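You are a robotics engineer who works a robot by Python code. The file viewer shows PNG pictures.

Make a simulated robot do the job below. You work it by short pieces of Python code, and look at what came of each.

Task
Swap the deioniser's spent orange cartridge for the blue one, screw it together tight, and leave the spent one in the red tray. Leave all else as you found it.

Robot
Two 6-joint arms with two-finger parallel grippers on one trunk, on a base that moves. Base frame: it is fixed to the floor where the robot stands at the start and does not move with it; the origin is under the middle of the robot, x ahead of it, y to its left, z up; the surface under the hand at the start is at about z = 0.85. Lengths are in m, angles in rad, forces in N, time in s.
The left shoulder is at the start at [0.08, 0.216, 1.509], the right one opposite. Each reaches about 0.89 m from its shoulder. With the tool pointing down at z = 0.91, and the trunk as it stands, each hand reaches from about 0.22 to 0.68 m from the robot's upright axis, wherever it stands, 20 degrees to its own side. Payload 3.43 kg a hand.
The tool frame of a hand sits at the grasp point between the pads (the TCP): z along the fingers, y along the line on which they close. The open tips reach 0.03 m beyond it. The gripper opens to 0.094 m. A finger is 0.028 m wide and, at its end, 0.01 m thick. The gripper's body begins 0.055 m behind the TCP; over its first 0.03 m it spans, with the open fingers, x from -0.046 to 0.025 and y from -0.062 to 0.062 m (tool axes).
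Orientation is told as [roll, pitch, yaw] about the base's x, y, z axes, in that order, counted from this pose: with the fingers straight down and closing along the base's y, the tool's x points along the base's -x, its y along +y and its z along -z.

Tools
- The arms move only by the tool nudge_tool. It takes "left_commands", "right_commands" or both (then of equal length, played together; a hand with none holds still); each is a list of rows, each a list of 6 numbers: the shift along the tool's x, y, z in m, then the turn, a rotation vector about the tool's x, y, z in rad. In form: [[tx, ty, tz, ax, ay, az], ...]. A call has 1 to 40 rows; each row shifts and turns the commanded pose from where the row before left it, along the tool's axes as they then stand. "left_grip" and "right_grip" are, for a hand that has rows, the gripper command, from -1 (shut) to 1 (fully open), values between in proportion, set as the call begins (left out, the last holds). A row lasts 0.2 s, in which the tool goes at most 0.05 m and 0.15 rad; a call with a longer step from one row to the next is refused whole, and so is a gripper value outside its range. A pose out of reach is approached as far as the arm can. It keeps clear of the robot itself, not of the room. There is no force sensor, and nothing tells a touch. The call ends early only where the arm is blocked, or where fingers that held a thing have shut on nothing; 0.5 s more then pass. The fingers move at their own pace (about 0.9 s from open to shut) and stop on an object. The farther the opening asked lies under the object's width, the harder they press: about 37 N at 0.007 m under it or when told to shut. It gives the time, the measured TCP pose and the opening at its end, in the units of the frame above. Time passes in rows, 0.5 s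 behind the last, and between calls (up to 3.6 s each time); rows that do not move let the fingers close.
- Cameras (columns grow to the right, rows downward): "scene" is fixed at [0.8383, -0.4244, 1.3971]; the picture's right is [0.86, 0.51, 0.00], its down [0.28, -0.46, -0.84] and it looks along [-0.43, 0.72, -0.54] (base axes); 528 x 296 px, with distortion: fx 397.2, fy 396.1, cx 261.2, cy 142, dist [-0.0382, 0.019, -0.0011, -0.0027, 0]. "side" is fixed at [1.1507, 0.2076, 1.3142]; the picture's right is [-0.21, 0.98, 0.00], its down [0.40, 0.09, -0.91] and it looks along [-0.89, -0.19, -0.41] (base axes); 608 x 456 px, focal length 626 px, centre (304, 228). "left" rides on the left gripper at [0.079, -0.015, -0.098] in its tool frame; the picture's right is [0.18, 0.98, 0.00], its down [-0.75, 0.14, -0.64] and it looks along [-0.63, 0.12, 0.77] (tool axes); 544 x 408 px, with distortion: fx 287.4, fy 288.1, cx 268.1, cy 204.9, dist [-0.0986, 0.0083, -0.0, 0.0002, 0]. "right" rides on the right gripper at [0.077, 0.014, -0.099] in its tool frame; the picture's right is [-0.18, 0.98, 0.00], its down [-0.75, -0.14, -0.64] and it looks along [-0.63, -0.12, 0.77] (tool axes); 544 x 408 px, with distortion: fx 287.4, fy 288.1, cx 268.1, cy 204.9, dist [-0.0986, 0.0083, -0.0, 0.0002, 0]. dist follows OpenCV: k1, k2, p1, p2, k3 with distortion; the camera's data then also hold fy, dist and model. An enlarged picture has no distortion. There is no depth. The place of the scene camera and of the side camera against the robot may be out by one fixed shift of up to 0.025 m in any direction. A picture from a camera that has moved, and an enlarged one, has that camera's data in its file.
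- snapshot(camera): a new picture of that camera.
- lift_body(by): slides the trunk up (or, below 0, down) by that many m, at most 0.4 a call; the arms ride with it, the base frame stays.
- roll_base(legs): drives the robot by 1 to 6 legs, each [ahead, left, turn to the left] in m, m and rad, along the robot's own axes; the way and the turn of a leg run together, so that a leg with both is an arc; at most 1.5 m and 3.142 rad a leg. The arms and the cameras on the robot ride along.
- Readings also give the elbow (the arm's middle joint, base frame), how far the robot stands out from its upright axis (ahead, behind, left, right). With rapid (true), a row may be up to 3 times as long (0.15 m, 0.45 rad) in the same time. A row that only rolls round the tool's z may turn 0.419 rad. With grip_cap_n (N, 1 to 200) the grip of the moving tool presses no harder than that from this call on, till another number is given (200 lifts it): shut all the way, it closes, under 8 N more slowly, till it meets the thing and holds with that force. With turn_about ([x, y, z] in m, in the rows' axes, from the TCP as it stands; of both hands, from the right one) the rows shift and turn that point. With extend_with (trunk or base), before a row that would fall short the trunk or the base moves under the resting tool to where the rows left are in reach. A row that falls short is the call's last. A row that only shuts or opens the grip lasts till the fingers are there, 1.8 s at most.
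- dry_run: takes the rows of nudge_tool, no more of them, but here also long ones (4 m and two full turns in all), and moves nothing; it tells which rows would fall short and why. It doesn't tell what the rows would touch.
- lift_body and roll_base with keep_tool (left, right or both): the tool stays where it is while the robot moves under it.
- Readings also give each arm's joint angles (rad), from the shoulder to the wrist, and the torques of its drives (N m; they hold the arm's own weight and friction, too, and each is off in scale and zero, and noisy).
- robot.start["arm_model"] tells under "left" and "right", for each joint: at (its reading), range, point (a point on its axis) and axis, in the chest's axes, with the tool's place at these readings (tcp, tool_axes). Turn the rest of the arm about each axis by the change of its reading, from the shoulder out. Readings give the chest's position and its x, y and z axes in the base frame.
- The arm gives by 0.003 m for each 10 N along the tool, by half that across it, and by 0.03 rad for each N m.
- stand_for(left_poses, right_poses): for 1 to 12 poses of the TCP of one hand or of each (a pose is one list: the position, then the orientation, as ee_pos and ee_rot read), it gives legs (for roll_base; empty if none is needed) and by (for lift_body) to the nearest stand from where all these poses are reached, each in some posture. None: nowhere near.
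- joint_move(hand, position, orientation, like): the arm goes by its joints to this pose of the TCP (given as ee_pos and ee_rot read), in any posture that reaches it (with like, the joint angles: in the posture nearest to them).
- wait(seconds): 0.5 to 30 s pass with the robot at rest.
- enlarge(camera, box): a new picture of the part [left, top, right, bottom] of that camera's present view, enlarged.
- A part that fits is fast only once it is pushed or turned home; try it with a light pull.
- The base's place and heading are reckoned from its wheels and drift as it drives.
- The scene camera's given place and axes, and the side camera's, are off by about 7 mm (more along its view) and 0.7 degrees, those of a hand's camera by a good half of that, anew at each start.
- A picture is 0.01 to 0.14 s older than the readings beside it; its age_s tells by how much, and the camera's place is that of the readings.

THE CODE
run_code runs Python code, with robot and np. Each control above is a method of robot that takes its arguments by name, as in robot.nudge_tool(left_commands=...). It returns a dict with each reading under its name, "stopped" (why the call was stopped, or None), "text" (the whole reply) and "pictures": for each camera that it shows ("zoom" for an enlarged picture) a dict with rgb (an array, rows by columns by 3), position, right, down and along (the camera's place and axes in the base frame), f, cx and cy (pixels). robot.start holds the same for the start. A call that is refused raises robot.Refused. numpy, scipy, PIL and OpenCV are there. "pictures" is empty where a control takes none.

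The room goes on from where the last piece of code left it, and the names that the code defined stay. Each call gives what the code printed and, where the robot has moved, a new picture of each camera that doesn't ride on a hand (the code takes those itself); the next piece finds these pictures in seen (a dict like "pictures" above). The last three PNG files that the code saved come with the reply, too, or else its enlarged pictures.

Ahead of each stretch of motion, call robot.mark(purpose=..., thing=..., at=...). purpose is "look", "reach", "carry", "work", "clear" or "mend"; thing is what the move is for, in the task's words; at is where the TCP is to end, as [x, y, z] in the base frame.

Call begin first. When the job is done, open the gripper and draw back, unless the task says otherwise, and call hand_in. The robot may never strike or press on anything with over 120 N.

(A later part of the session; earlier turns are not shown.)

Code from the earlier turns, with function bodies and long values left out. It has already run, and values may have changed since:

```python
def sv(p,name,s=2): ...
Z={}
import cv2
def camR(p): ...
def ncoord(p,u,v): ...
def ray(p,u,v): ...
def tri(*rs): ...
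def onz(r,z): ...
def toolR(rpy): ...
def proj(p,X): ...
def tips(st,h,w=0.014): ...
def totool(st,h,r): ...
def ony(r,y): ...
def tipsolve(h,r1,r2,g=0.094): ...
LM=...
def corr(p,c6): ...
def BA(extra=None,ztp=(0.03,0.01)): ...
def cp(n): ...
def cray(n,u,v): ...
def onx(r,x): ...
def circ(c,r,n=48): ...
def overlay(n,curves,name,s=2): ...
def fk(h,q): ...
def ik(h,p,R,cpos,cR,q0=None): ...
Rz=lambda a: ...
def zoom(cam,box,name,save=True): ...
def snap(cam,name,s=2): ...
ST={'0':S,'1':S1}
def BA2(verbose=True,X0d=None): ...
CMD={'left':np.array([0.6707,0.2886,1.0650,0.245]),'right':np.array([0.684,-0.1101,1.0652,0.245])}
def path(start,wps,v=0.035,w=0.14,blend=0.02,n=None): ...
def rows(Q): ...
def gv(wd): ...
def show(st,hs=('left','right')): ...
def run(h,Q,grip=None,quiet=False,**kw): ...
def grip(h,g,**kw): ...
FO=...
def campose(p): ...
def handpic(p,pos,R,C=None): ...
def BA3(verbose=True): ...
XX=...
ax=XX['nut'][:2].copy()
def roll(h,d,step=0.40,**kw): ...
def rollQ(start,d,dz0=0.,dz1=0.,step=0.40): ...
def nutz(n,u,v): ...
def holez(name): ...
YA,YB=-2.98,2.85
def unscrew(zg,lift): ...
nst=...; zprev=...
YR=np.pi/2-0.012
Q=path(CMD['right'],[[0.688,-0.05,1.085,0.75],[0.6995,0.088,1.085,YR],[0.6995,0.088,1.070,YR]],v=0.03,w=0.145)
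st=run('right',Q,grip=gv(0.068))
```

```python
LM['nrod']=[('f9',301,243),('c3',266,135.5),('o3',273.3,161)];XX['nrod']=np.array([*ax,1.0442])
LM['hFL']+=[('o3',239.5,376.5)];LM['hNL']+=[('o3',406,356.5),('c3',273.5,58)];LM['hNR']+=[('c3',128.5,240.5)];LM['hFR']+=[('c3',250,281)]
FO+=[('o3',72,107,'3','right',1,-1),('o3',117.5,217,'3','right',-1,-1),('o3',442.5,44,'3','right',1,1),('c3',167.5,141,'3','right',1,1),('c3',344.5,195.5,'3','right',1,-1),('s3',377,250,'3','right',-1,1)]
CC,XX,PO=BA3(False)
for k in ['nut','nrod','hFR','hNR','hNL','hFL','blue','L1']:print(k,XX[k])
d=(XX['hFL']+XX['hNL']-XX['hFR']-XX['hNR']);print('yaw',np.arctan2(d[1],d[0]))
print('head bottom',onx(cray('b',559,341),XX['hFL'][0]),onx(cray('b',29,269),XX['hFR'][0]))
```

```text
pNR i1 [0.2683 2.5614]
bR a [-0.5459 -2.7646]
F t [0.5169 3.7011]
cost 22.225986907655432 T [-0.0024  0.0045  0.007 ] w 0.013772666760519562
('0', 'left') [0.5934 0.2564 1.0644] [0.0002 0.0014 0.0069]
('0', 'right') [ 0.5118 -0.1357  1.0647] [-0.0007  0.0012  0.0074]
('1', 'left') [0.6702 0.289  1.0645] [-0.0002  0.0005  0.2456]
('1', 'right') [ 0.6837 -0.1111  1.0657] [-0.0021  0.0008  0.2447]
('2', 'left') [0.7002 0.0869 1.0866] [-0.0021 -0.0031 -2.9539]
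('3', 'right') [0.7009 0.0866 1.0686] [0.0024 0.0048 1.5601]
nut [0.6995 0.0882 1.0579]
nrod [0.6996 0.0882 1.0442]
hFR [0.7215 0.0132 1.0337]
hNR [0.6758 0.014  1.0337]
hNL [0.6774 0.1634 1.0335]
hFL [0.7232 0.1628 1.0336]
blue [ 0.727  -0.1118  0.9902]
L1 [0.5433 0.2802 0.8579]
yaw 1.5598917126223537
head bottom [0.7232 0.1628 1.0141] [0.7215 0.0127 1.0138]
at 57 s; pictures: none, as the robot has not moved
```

```python
YR=1.560;ax=np.array([0.6995,0.0882])
CMD['right']=np.array([0.7009,0.0866,1.0686,YR])
st=run('right',path(CMD['right'],[[*ax,1.0462,YR]],n=3))
st=grip('right',-1)
zoom('side',[150,230,400,456],'a4');zoom('right',[170,110,370,275],'o4',False)
robot.mark(purpose="carry",thing="deioniser's head plate",at=[0.595,-0.115,0.890])
st=run('right',path(CMD['right'],[[*ax,1.088,YR]],n=6))
zoom('side',[150,200,400,430],'a5');zoom('scene',[290,100,420,220],'c5')
```

```text
t 58.4 stopped None chest [0.1543, -0.1018, 1.5079]
right [0.6998, 0.0883, 1.0467] [0.003, 0.004, 1.558] w 0.068 cmd [0.6995 0.0882 1.0462 1.56  ] 
  q [-0.496, 0.635, 0.0, 1.093, -0.002, -1.731, -0.817] tau [-0.26, 23.1, 0.16, 4.89, -0.04, -0.1, 0.0]
t 60.2 stopped None chest [0.1544, -0.1019, 1.5079]
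right [0.698, 0.0879, 1.0455] [0.001, 0.002, 1.558] w 0.0461 cmd [0.6995 0.0882 1.0462 1.56  ] 
  q [-0.497, 0.63, 0.0, 1.101, -0.002, -1.731, -0.815] tau [-0.21, 24.32, 0.02, 5.22, -0.13, -0.05, 0.05]
t 61.9 stopped None chest [0.1544, -0.1019, 1.5079]
right [0.7005, 0.0883, 1.0891] [0.001, 0.002, 1.558] w 0.0461 cmd [0.6995 0.0882 1.088  1.56  ] 
  q [-0.497, 0.646, 0.0, 1.206, -0.002, -1.854, -0.817] tau [-0.24, 25.25, 0.13, 4.72, -0.08, 0.08, 0.02]
at 62 s; pictures: scene, side, a4.png, a5.png, c5.png
```

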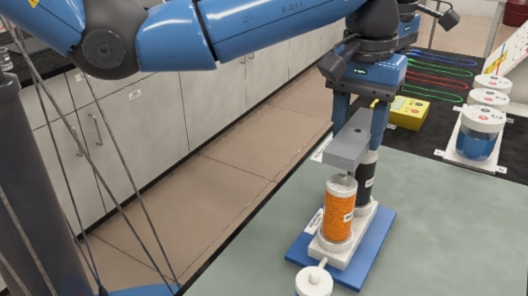

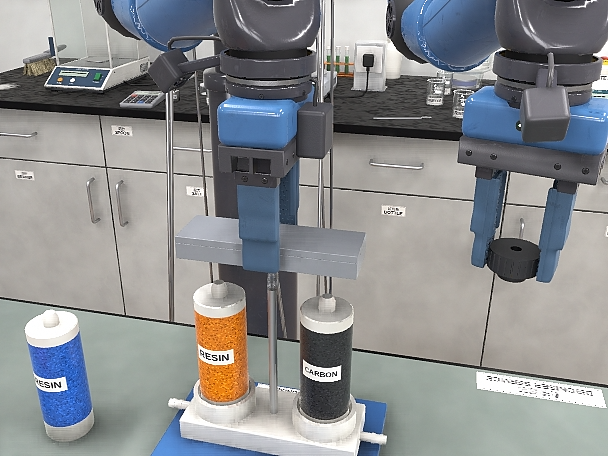

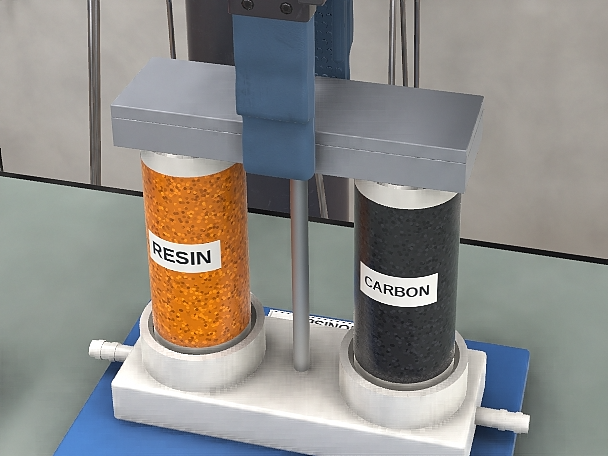

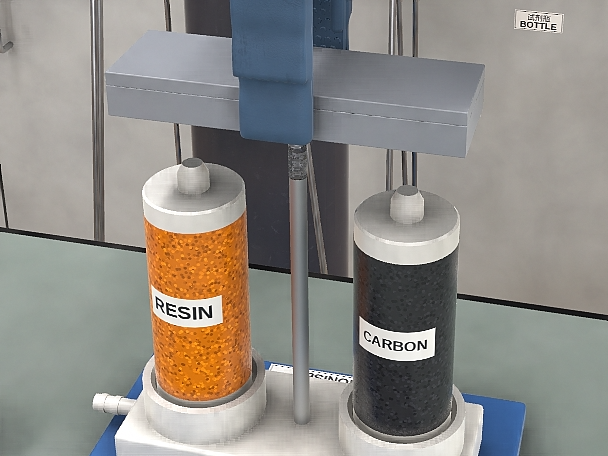

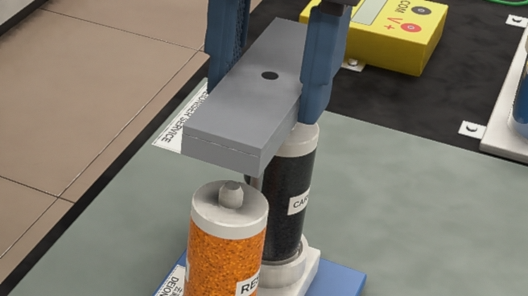

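```python
zoom('right',[170,60,370,225],'oH',False);zoom('side',[160,200,380,365],'aH',False);zoom('scene',[305,100,405,175],'cH',False)
ON=tri(cray('a5',192,163),cray('c5',232,185));print('orange nipple',ON);print('carbon',onz(cray('a5',407.5,190.5),ON[0][2]))
HP=np.array([0.595,-0.115])
Q=path(CMD['right'],[[0.655,0.02,1.090,YR],[0.612,-0.07,1.04,YR],[*HP,0.94,YR],[*HP,0.8897,YR]],v=0.032,blend=0.03)
print(Q)
st=run('right',Q)
zoom('side',[60,290,220,410],'s6');zoom('right',[170,60,370,225],'oH2')
```

```text
orange nipple (array([0.6989, 0.0403, 1.026 ]), [0.00029740961460681347, 0.00029740961460676695])
carbon [0.7004 0.1363 1.026 ]
[[ 0.6995  0.0882  1.088   1.56  ]
 [ 0.6912  0.0755  1.0884  1.56  ]
 [ 0.6746  0.05    1.0891  1.56  ]
 [ 0.6586  0.0247  1.0881  1.56  ]
 [ 0.6454 -0.0001  1.0787  1.56  ]
 [ 0.6337 -0.0246  1.0652  1.56  ]
 [ 0.622  -0.0491  1.0515  1.56  ]
 [ 0.6122 -0.0703  1.0341  1.56  ]
 [ 0.6067 -0.0842  1.0085  1.56  ]
 [ 0.602  -0.0965  0.9811  1.56  ]
 [ 0.5975 -0.1083  0.9536  1.56  ]
 [ 0.5952 -0.1145  0.9247  1.56  ]
 [ 0.595  -0.115   0.9014  1.56  ]
 [ 0.595  -0.115   0.8897  1.56  ]]
t 64.8 stopped None chest [0.1544, -0.102, 1.5079]
right [0.5929, -0.1141, 0.89] [0.001, 0.002, 1.558] w 0.0461 cmd [ 0.595  -0.115   0.8897  1.56  ] 
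  q [-0.279, 0.01, 0.0, 1.518, -0.002, -1.529, -1.035] tau [-0.37, 11.07, -0.21, 5.43, -0.06, -0.05, -0.02]
at 65 s; pictures: scene, side, s6.png, oH2.png
```

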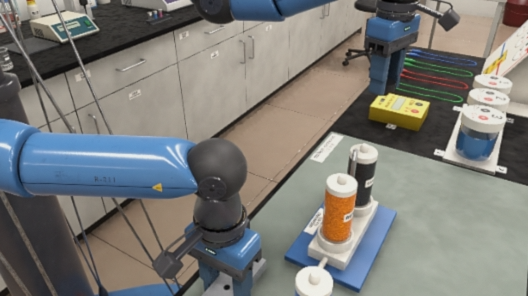

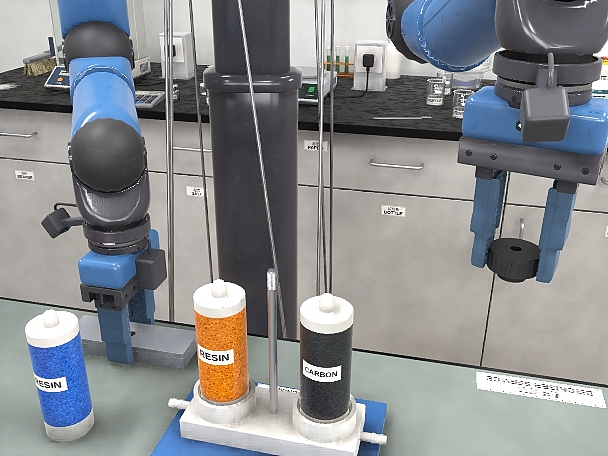

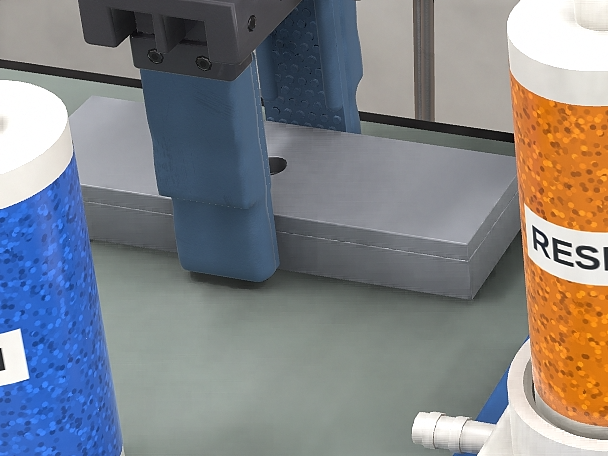

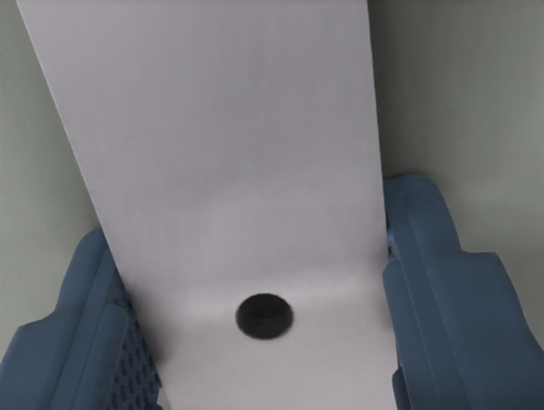

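```python
robot.mark(purpose="clear",thing="deioniser's head plate",at=[0.595,-0.115,0.93])
st=grip('right',gv(0.068),quiet=True)
zoom('side',[60,290,220,410],'s7');zoom('right',[170,60,370,225],'oH3',False)
oc=np.array([0.6990,0.0403])
robot.mark(purpose="reach",thing="spent orange cartridge",at=[0.699,0.0403,1.012])
Q=path(CMD['right'],[[*HP,0.93,YR],[0.63,-0.075,1.02,YR],[0.699,-0.002,1.055,YR],[*oc,1.045,YR],[*oc,1.012,YR]],v=0.032,blend=0.025)
st=run('right',Q)
snap('right','r7');zoom('scene',[290,120,420,240],'c7')
```

```text
t 69.2 stopped None chest [0.1541, -0.1018, 1.5079]
right [0.6978, 0.0393, 1.0117] [0.001, 0.002, 1.558] w 0.0683 cmd [0.699  0.0403 1.012  1.56  ] 
  q [-0.431, 0.515, 0.0, 1.189, -0.002, -1.705, -0.881] tau [-0.54, 22.42, -0.15, 4.86, -0.07, -0.06, 0.1]
at 69 s; pictures: scene, side, s7.png, r7.png, c7.png
```

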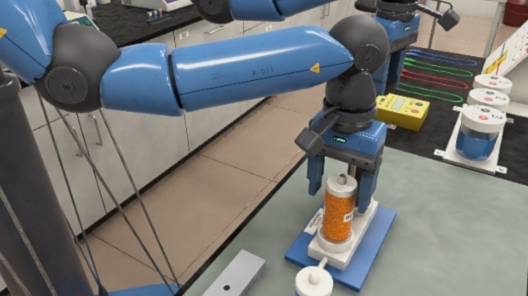

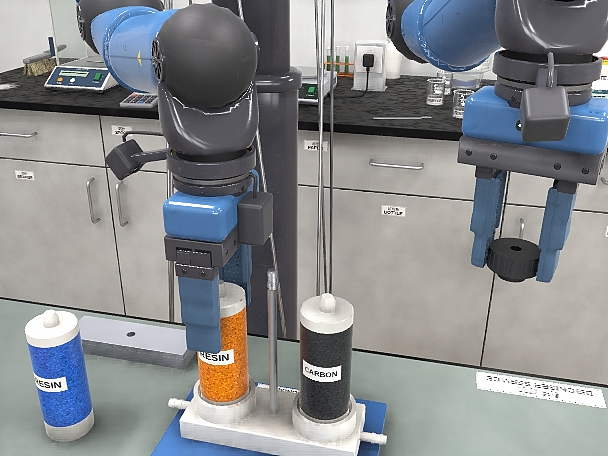

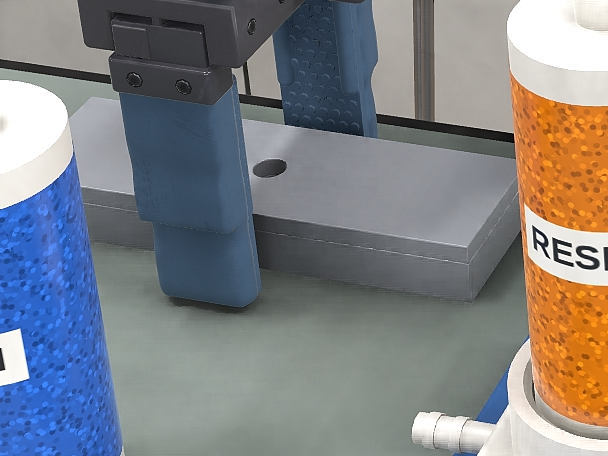

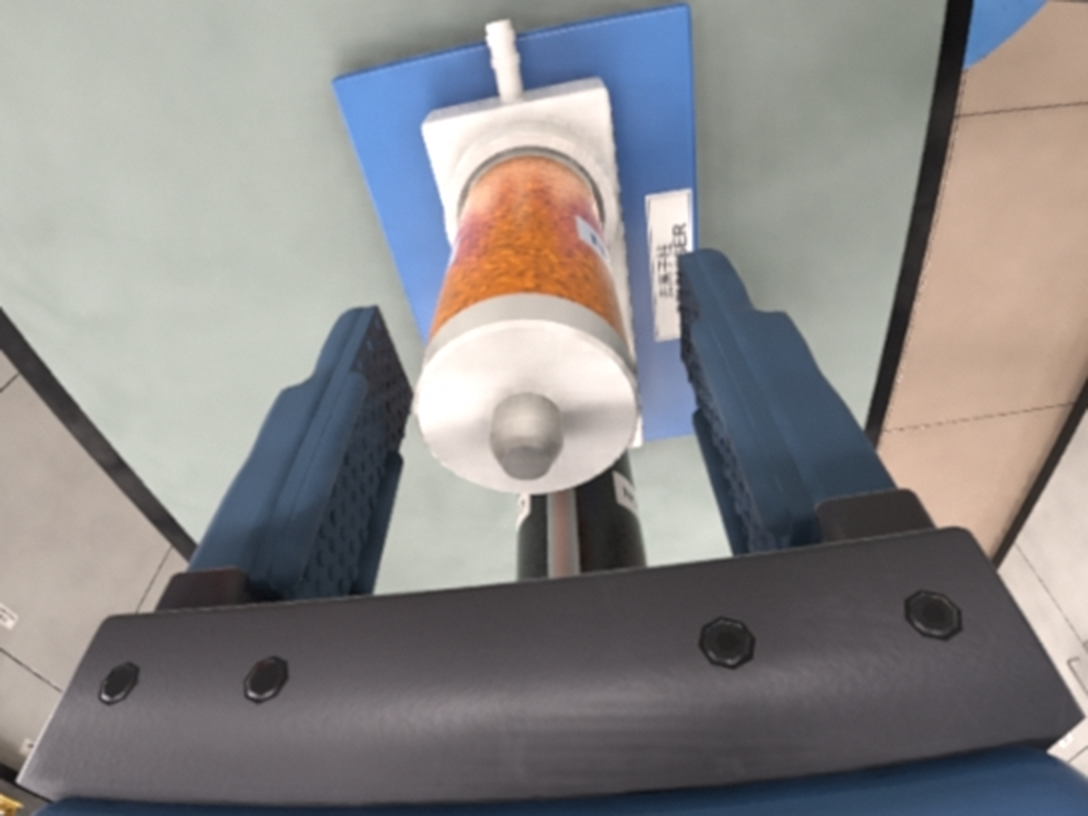

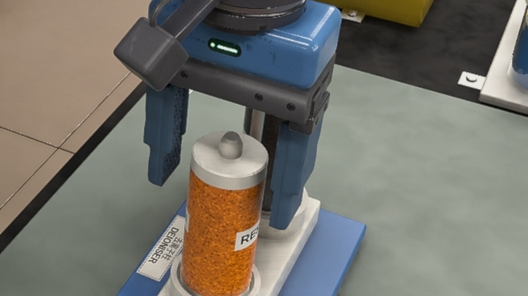

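```python
def hray(n,u,v,h='right'): return ray(handpic(Z[n],CMD[h][:3],toolR([0,0,CMD[h][3]])),u,v)
print('nipple',onz(hray('r7',262,229),1.026),'pFR',onz(hray('r7',166.5,40.5),XX['pFR'][2]),XX['pFR'])
st=grip('right',-1)
zoom('right',[170,30,370,260],'oO',False);zoom('side',[150,280,300,456],'aO',False);zoom('scene',[290,160,400,275],'cO',False)
robot.mark(purpose="carry",thing="spent orange cartridge",at=[0.866,-0.231,0.978])
st=run('right',path(CMD['right'],[[*oc,1.050,YR]],n=5))
zoom('side',[150,260,350,456],'a8');zoom('right',[170,30,370,260],'o8');zoom('scene',[290,160,400,275],'c8')
```

```text
nipple [0.7007 0.0395 1.026 ] pFR [ 0.7638 -0.0106  0.8701] [ 0.7628 -0.0109  0.8701]
t 70.6 stopped None chest [0.1542, -0.1019, 1.5079]
right [0.6982, 0.0397, 1.0119] [0.003, 0.002, 1.558] w 0.0444 cmd [0.699  0.0403 1.012  1.56  ] 
  q [-0.431, 0.518, 0.0, 1.183, 0.0, -1.705, -0.881] tau [-0.36, 21.62, -0.21, 4.29, -0.01, -0.04, 0.01]
t 71.9 stopped None chest [0.1545, -0.1019, 1.5079]
right [0.6981, 0.0409, 1.0508] [0.001, 0.002, 1.558] w 0.0444 cmd [0.699  0.0403 1.05   1.56  ] 
  q [-0.431, 0.531, 0.0, 1.286, -0.002, -1.817, -0.883] tau [-0.23, 23.2, 0.13, 4.8, -0.07, -0.11, 0.04]
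at 72 s; pictures: scene, side, a8.png, o8.png, c8.png
```

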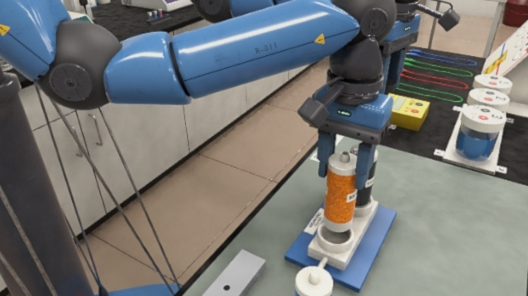

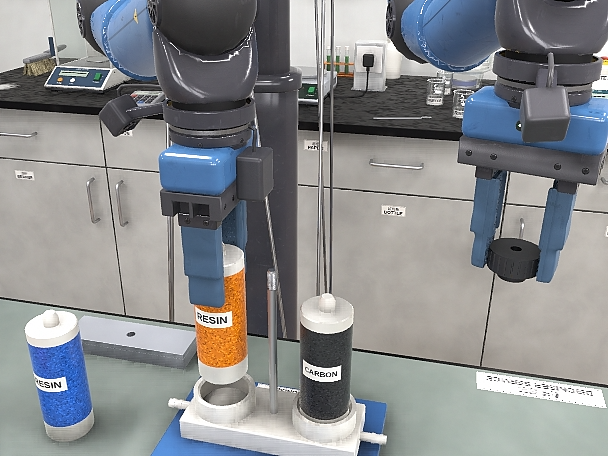

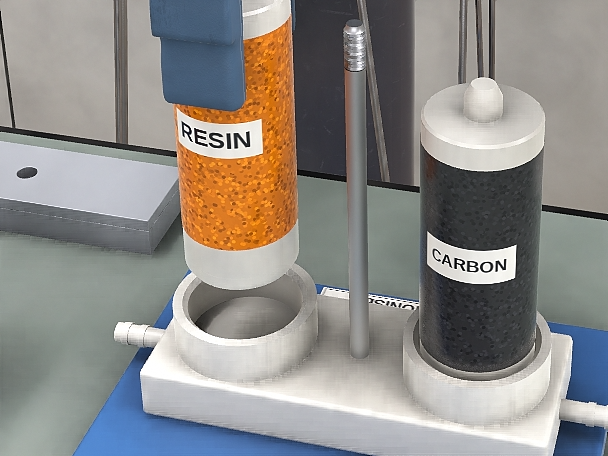

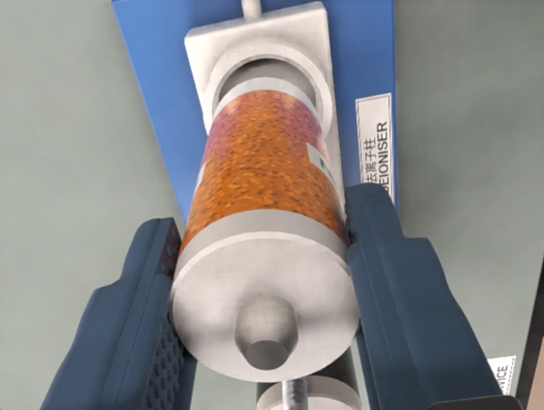

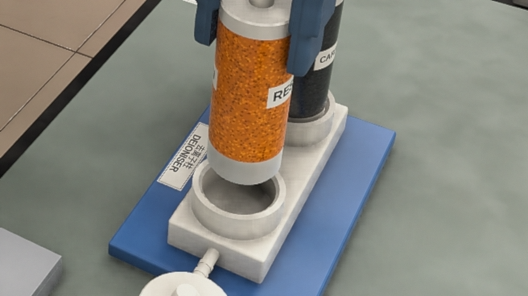

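```python
TP=np.array([0.867,-0.228])
Q=path(CMD['right'],[[0.80,-0.035,1.056,YR],[0.858,-0.16,1.052,YR],[*TP,1.025,YR],[*TP,0.980,YR]],v=0.03,blend=0.03)
print(robot.dry_run(right_commands=rows(Q))['text'])
st=run('right',Q);ST['9']=st
snap('right','r9')['st']='9';zoom('right',[130,0,410,210],'o9')['st']='9'
```

```text
every row is in reach
t 75.3 stopped None chest [0.1542, -0.1019, 1.508]
right [0.8666, -0.228, 0.9804] [0.003, 0.002, 1.558] w 0.0444 cmd [ 0.867 -0.228  0.98   1.56 ] 
  q [0.133, 0.771, 0.0, 0.632, -0.002, -1.405, -1.447] tau [0.28, 25.31, -0.24, 4.8, -0.04, 0.12, -0.01]
at 75 s; pictures: scene, side, r9.png, o9.png
```

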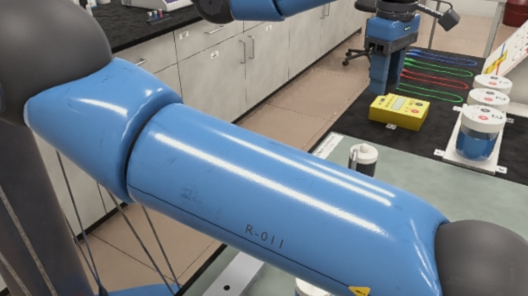

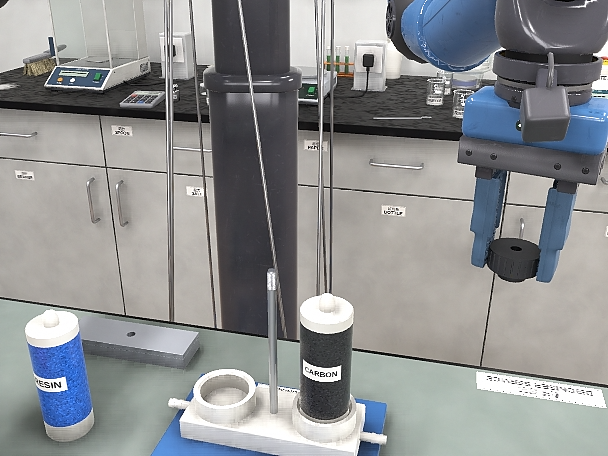

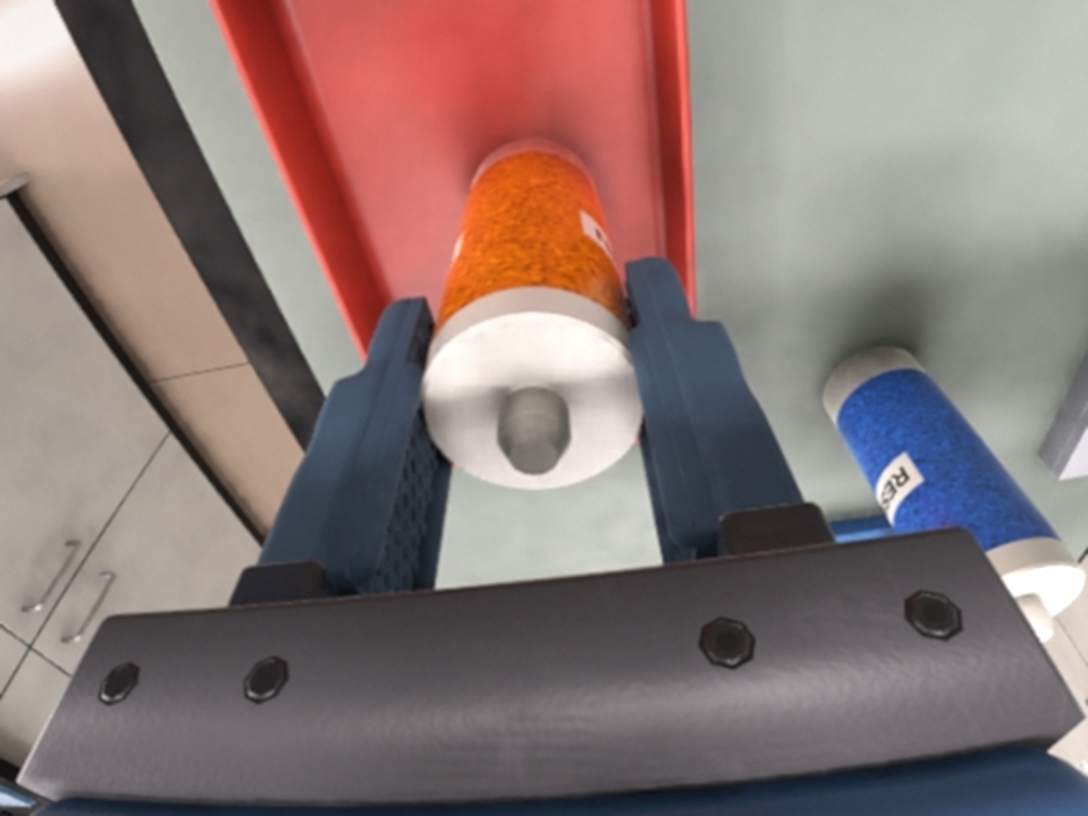

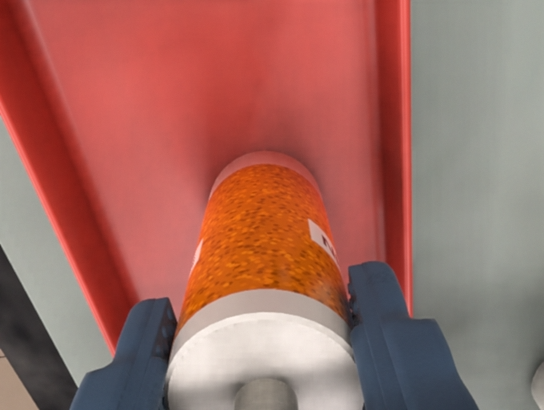

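```python
st=run('right',path(CMD['right'],[[*TP,0.9778,YR]],n=1))
robot.mark(purpose="clear",thing="spent orange cartridge",at=[0.867,-0.228,1.04])
st=grip('right',gv(0.068),quiet=True)
snap('right','r10',1)
bc=XX['blue'][:2].copy()
robot.mark(purpose="reach",thing="blue cartridge",at=[float(bc[0]),float(bc[1]),0.9762])
Q=path(CMD['right'],[[*TP,1.048,YR],[*bc,1.048,YR],[*bc,0.9762,YR]],v=0.03,blend=0.025)
print(Q)
st=run('right',Q)
snap('right','r11');zoom('side',[0,270,160,456],'s11')
```

```text
t 75.7 stopped None chest [0.154, -0.1019, 1.508]
right [0.8668, -0.228, 0.9803] [0.005, 0.002, 1.558] w 0.0444 cmd [ 0.867  -0.228   0.9778  1.56  ] 
  q [0.133, 0.777, 0.0, 0.621, -0.002, -1.401, -1.445] tau [-0.28, 24.57, -0.22, 4.41, -0.18, 0.43, 0.06]
[[ 0.867  -0.228   0.9778  1.56  ]
 [ 0.867  -0.228   0.9917  1.56  ]
 [ 0.867  -0.228   1.0194  1.56  ]
 [ 0.8634 -0.225   1.0426  1.56  ]
 [ 0.8461 -0.2107  1.0479  1.56  ]
 [ 0.8248 -0.193   1.048   1.56  ]
 [ 0.8034 -0.1752  1.048   1.56  ]
 [ 0.782  -0.1575  1.048   1.56  ]
 [ 0.7606 -0.1397  1.048   1.56  ]
 [ 0.7396 -0.1224  1.0474  1.56  ]
 [ 0.7278 -0.1126  1.0349  1.56  ]
 [ 0.727  -0.1118  1.0083  1.56  ]
 [ 0.727  -0.1118  0.9869  1.56  ]
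 [ 0.727  -0.1118  0.9762  1.56  ]]
t 79.8 stopped None chest [0.1541, -0.1019, 1.5079]
right [0.7256, -0.1116, 0.9748] [0.005, 0.002, 1.558] w 0.0685 cmd [ 0.727  -0.1118  0.9762  1.56  ] 
  q [-0.143, 0.353, 0.0, 1.333, 0.0, -1.689, -1.171] tau [0.05, 18.26, -0.11, 4.71, -0.06, 0.02, -0.02]
at 80 s; pictures: scene, side, r10.png, r11.png, s11.png
```

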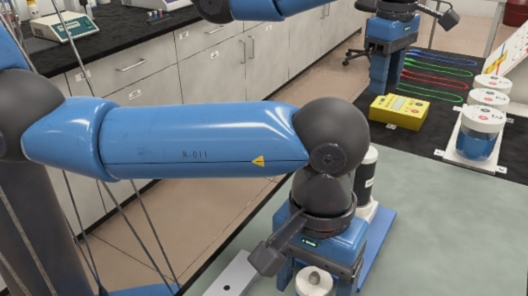

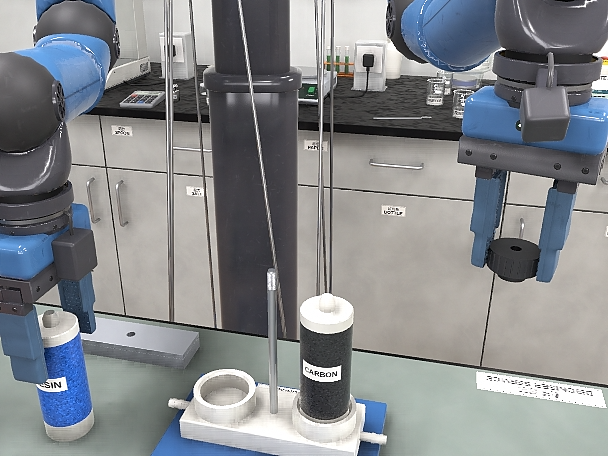

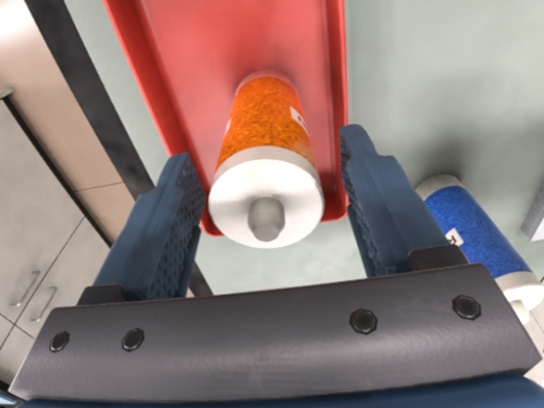

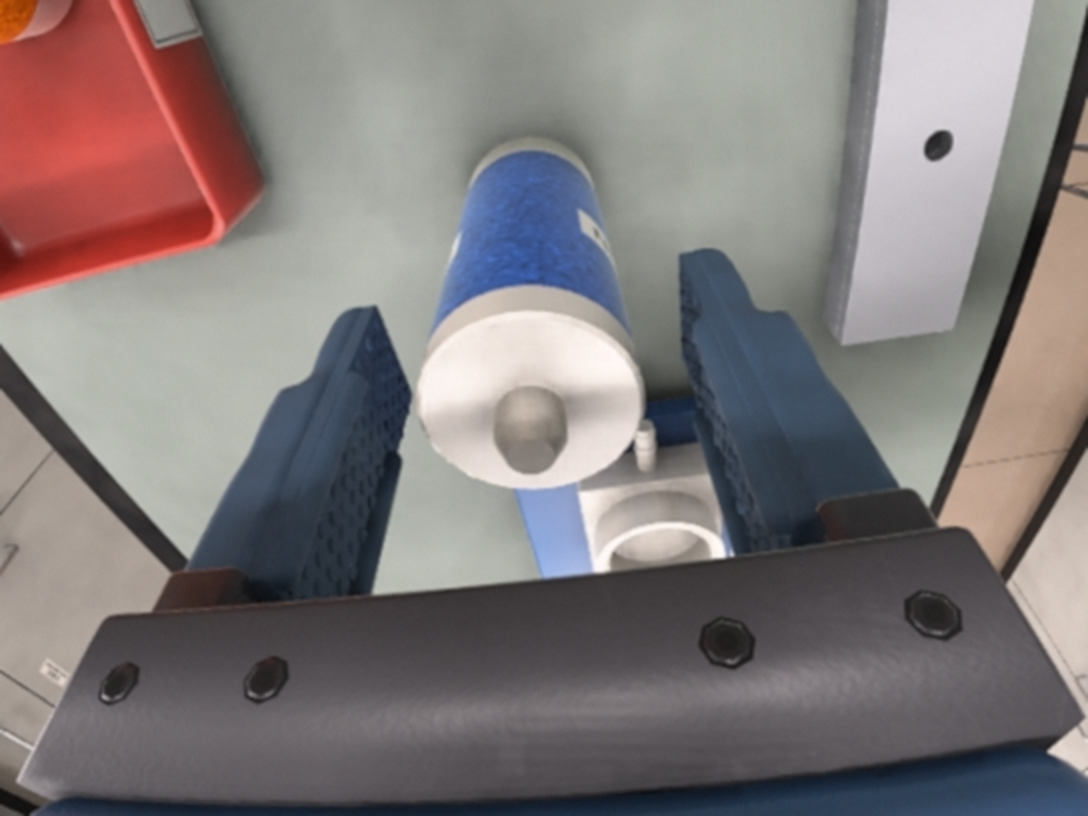

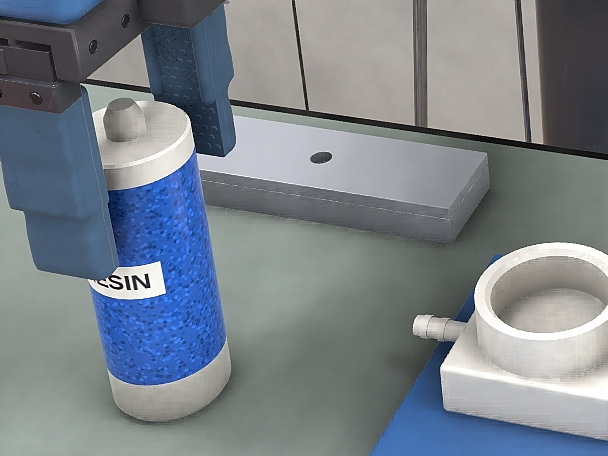

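```python
st=grip('right',-1)
robot.mark(purpose="carry",thing="blue cartridge",at=[0.699,0.0403,1.012])
Q=path(CMD['right'],[[*bc,1.01,YR],[0.717,-0.055,1.055,YR],[*oc,1.056,YR],[*oc,1.042,YR]],v=0.028,blend=0.02)
st=run('right',Q)
zoom('side',[150,260,350,456],'a12',False);zoom('right',[170,30,370,260],'o12');zoom('scene',[290,160,400,275],'c12',False)
cur=[circ([*oc,0.911],0.0245),circ([*oc,0.911],0.029),circ([*oc,1.042-0.118+0.017],0.0225),circ([*oc,1.042-0.118+0.003],0.0225)]
overlay('a12',cur,'a12.png');overlay('c12',cur,'c12.png')
```

```text
t 80.9 stopped None chest [0.1544, -0.102, 1.5079]
right [0.7271, -0.1108, 0.9774] [0.005, -0.001, 1.558] w 0.045 cmd [ 0.727  -0.1118  0.9762  1.56  ] 
  q [-0.143, 0.351, 0.0, 1.337, 0.002, -1.689, -1.169] tau [-0.14, 17.36, -0.14, 4.64, -0.14, -0.08, -0.02]
t 83.3 stopped None chest [0.1546, -0.102, 1.5079]
right [0.698, 0.0398, 1.0432] [0.006, 0.0, 1.558] w 0.045 cmd [0.699  0.0403 1.042  1.56  ] 
  q [-0.431, 0.525, 0.0, 1.267, 0.002, -1.798, -0.881] tau [0.63, 22.28, 0.04, 5.07, 0.05, -0.01, -0.08]
at 83 s; pictures: scene, side, o12.png, a12.png, c12.png
```

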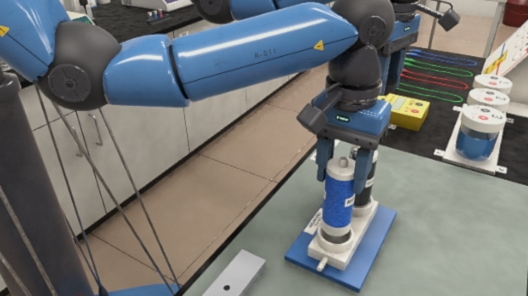

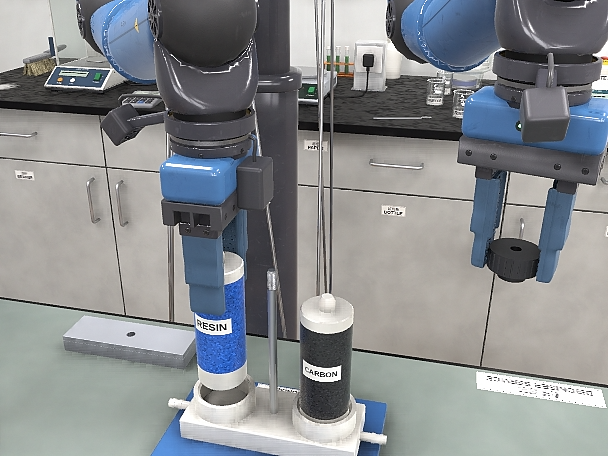

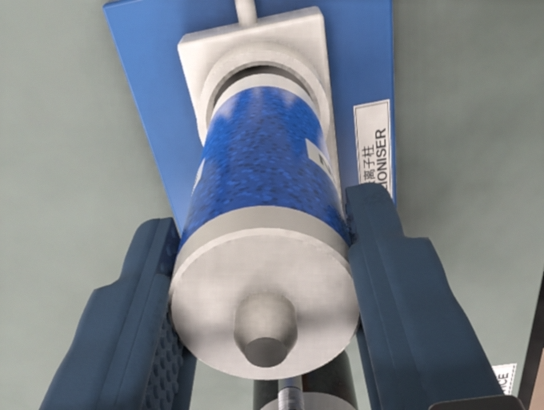

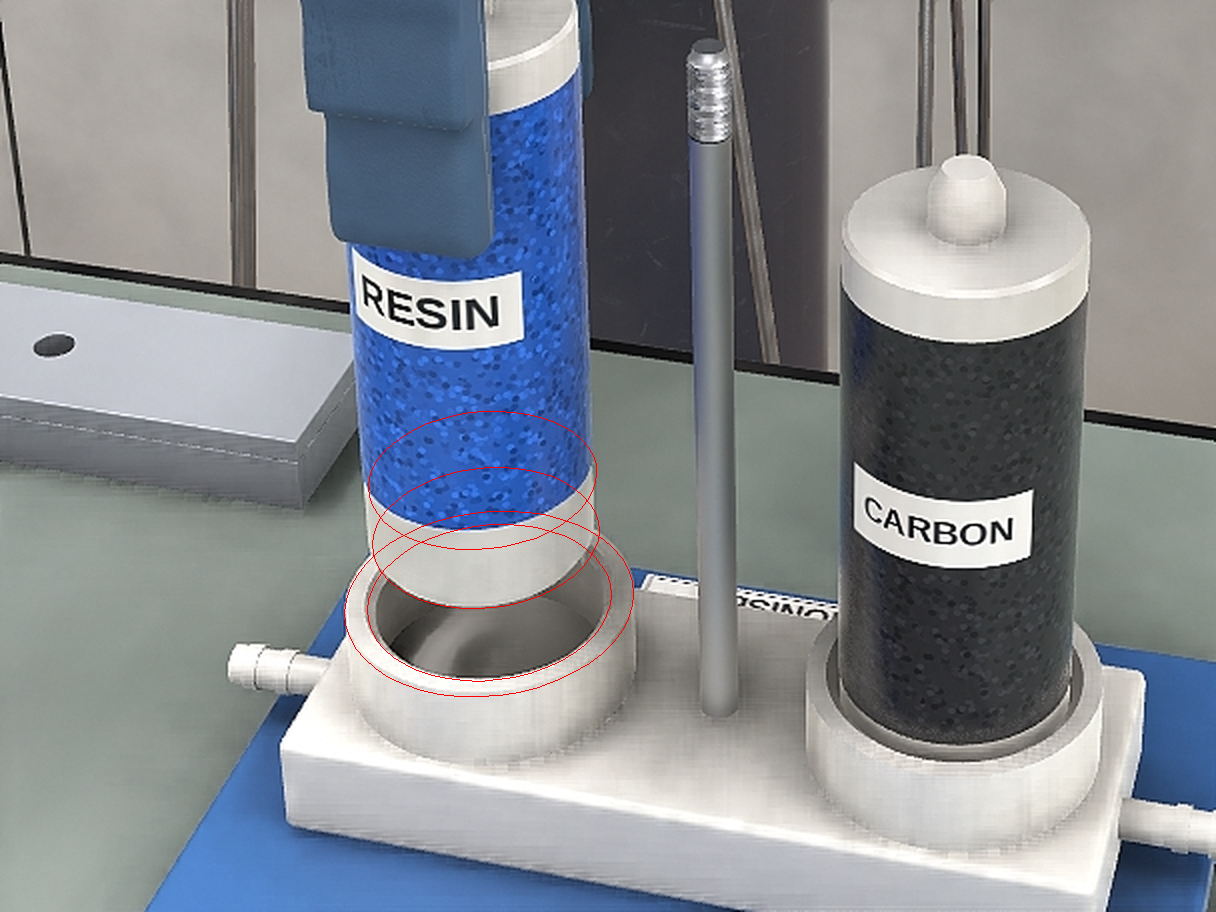

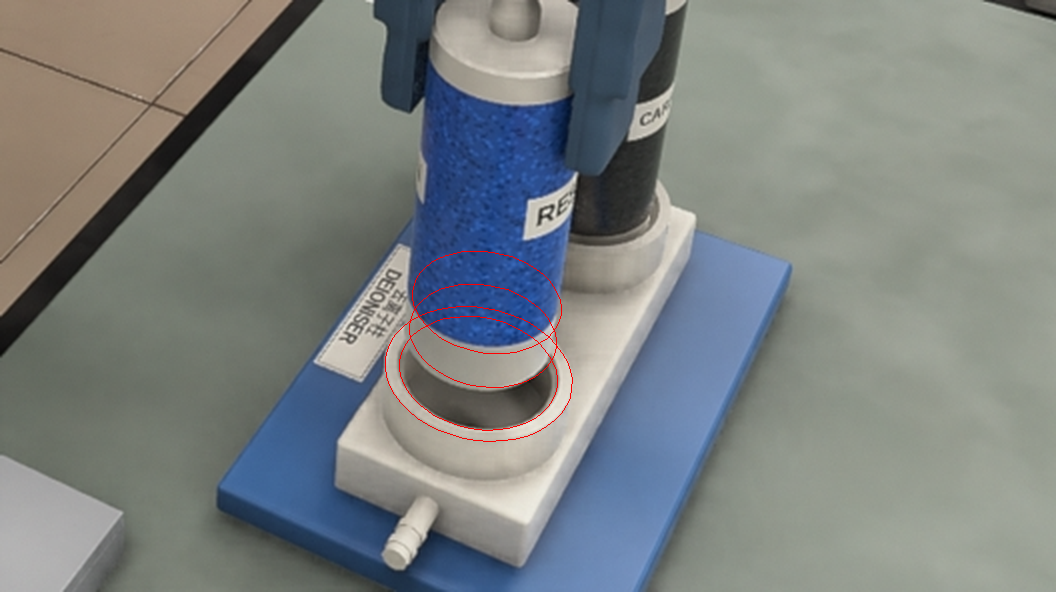

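```python
oc2=oc+[-0.0003,0.0008]
st=run('right',path(CMD['right'],[[*oc2,1.034,YR],[*oc2,1.0108,YR]],n=5,blend=0.004))
zoom('side',[150,280,300,456],'a13',False);zoom('scene',[290,160,400,275],'c13',False)
sv(np.hstack([Z['aO']['rgb'],Z['a13']['rgb']]),'a13.png',1);sv(np.hstack([Z['cO']['rgb'],Z['c13']['rgb']]),'c13.png',1.3)
```

```text
t 84.8 stopped None chest [0.1544, -0.1019, 1.5079]
right [0.6982, 0.0421, 1.0128] [0.005, 0.0, 1.558] w 0.045 cmd [0.6987 0.0411 1.0108 1.56  ] 
  q [-0.435, 0.522, 0.0, 1.178, 0.0, -1.703, -0.878] tau [-0.13, 21.61, 0.07, 5.02, 0.07, -0.18, -0.08]
at 85 s; pictures: scene, side, a13.png, c13.png
```

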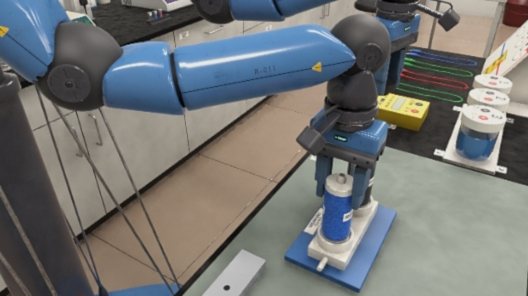

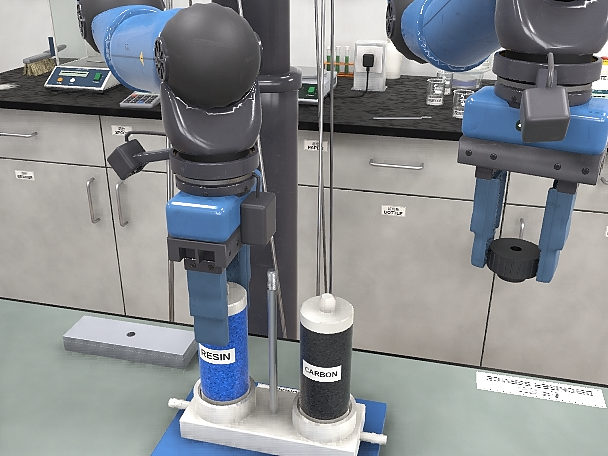

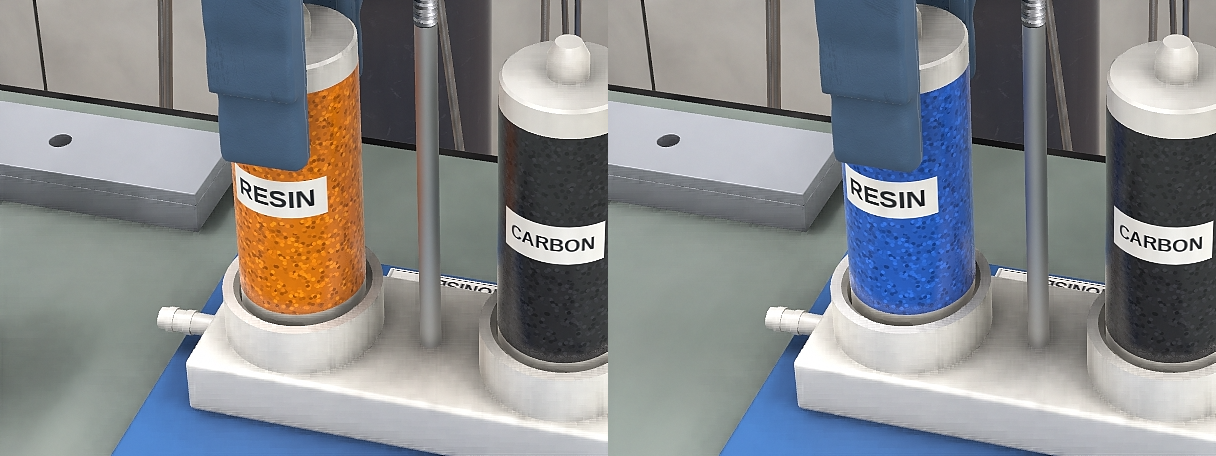

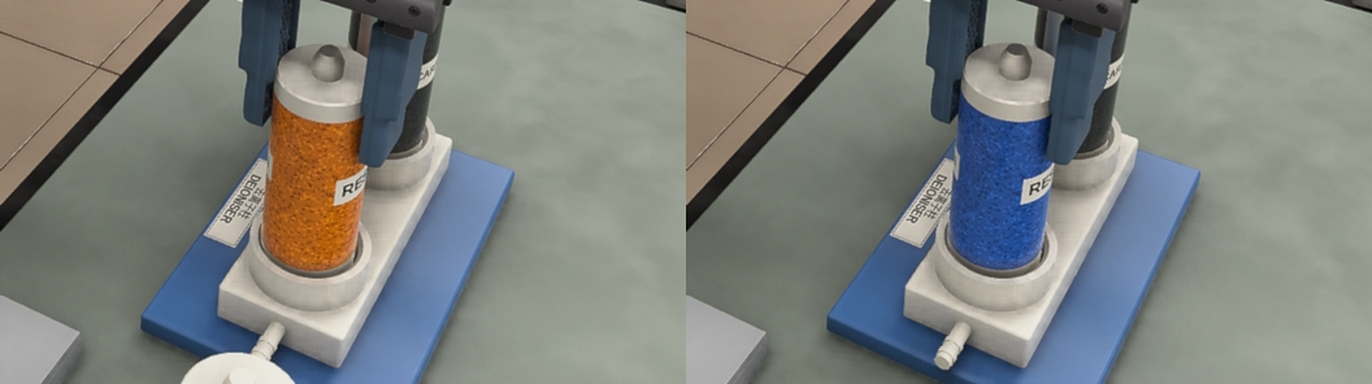

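```python
robot.mark(purpose="clear",thing="blue cartridge",at=[0.699,0.0,1.05])
st=grip('right',gv(0.068),quiet=True)
robot.mark(purpose="reach",thing="deioniser's head plate",at=[0.595,-0.115,0.889])
Q=path(CMD['right'],[[*oc2,1.04,YR],[0.699,-0.002,1.052,YR],[0.63,-0.075,1.02,YR],[*HP,0.935,YR],[*HP,0.8890,YR]],v=0.032,blend=0.025)
st=run('right',Q)
zoom('side',[150,200,400,430],'a14');zoom('scene',[290,100,420,220],'c14');zoom('right',[170,60,370,225],'oH4',False)
sv(np.hstack([Z['oH']['rgb'],Z['oH4']['rgb']]),'o14.png',1)
```

```text
t 88.5 stopped None chest [0.1542, -0.1019, 1.5079]
right [0.5927, -0.1151, 0.8881] [0.005, 0.0, 1.558] w 0.0677 cmd [ 0.595 -0.115  0.889  1.56 ] 
  q [-0.272, 0.012, 0.0, 1.511, 0.0, -1.525, -1.04] tau [-0.16, 11.19, -0.16, 4.43, -0.09, 0.06, 0.02]
at 88 s; pictures: scene, side, a14.png, c14.png, o14.png
```

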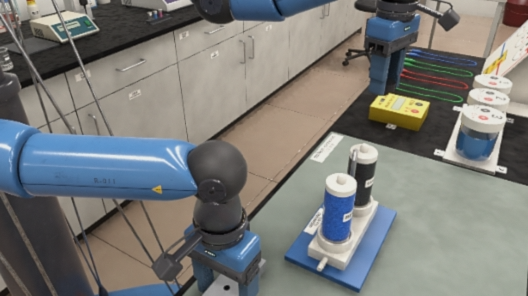

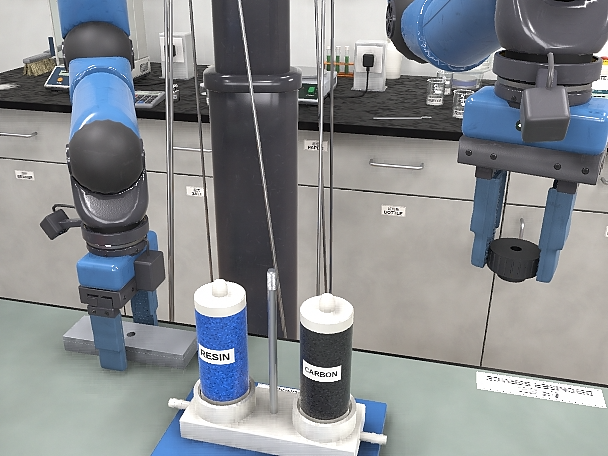

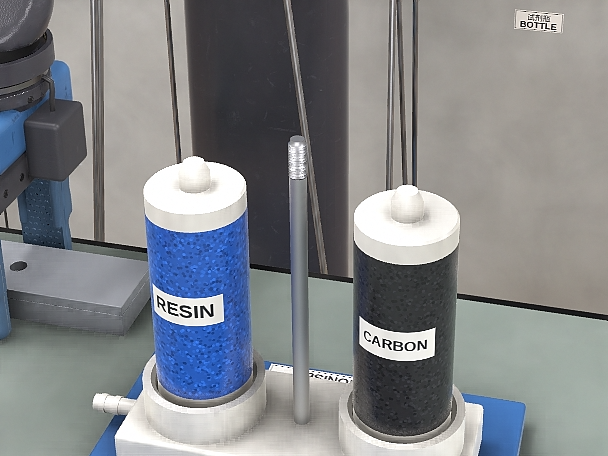

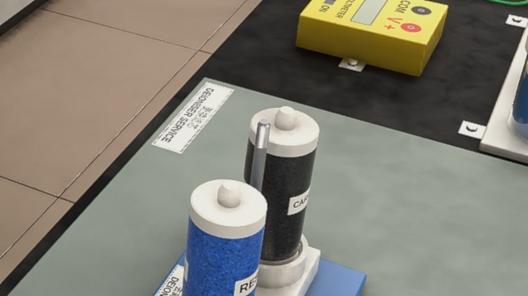

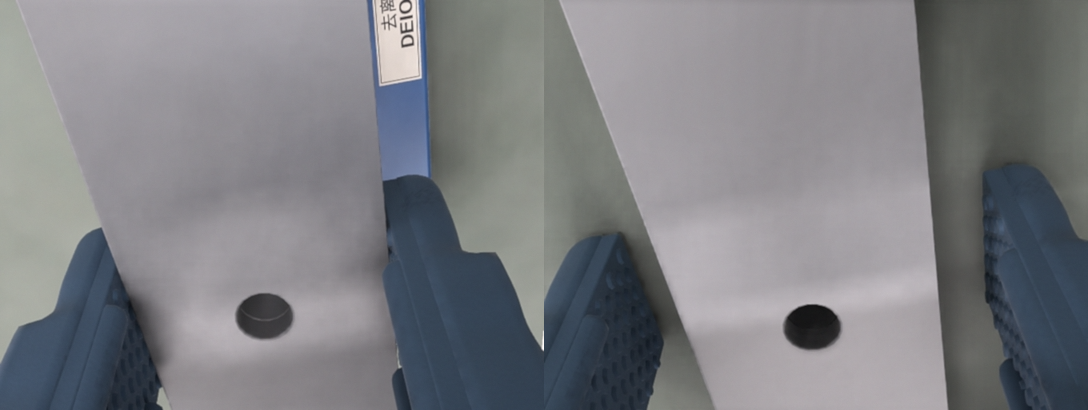

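```python
st=grip('right',-1)
zoom('right',[170,60,370,225],'oH5',False)
def darkc(n,box,thr=None):
    g=Z[n]['rgb'].astype(float).mean(2)[box[1]:box[3],box[0]:box[2]];t=(np.median(g)+np.percentile(g,2))/2 if thr is None else thr
    m=(g<t).astype(np.uint8);cs,_=cv2.findContours(m,cv2.RETR_EXTERNAL,cv2.CHAIN_APPROX_NONE);c=max(cs,key=cv2.contourArea);e=cv2.fitEllipse(cv2.convexHull(c))
    return np.array(e[0])+box[:2]+0.5
a=darkc('oH',[215,275,320,375]);b=darkc('oH5',[215,275,320,375]);print(a,b)
zt=CMD['right'][2]-0.0118
dh=onz(hray('oH5',*b),zt)-onz(hray('oH',*a),zt);print('in-hand shift',dh)
tgt=ax-dh[:2]
robot.mark(purpose="carry",thing="deioniser's head plate",at=[float(tgt[0]),float(tgt[1]),1.045])
Q=path(CMD['right'],[[*HP,0.94,YR],[0.612,-0.07,1.045,YR],[0.655,0.02,1.096,YR],[*tgt,1.097,YR],[*tgt,1.085,YR]],v=0.032,blend=0.02)
st=run('right',Q)
zoom('side',[160,200,380,365],'a15',False);zoom('scene',[305,100,405,175],'c15',False)
def headbox(c,zt,yaw=YR):
    u=np.array([np.cos(yaw),np.sin(yaw)]);v=np.array([u[1],-u[0]]);cs=[c+a*0.0748*u+b*0.0229*v for a,b in [(1,1),(1,-1),(-1,-1),(-1,1),(1,1)]]
    return [np.array([[*q,z] for q in cs]) for z in (zt,zt-0.02)]+[circ([*c,zt],0.005)]
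cur=headbox(ax,1.085-0.0118)
overlay('a15',cur,'a15.png');overlay('c15',cur,'c15.png')
```

```text
t 89.7 stopped None chest [0.154, -0.102, 1.5079]
right [0.5927, -0.1152, 0.8885] [0.005, 0.0, 1.558] w 0.0458 cmd [ 0.595 -0.115  0.889  1.56 ] 
  q [-0.272, 0.012, 0.0, 1.511, 0.0, -1.529, -1.04] tau [-0.12, 10.99, -0.05, 4.19, 0.02, 0.08, 0.06]
[264.5734 316.1184] [266.2928 325.7685]
in-hand shift [0.0001 0.0022 0.    ]
t 91.8 stopped None chest [0.1542, -0.1021, 1.5079]
right [0.6362, -0.0207, 1.0711] [-0.004, -0.003, 1.56] w 0.0458 cmd [0.6994 0.086  1.085  1.56  ] 
  q [-0.414, 0.293, 0.0, 1.723, -0.002, -2.011, -0.901] tau [-0.01, 16.98, 0.03, 4.95, 0.02, 0.09, -0.02]
at 92 s; pictures: scene, side, a15.png, c15.png
```

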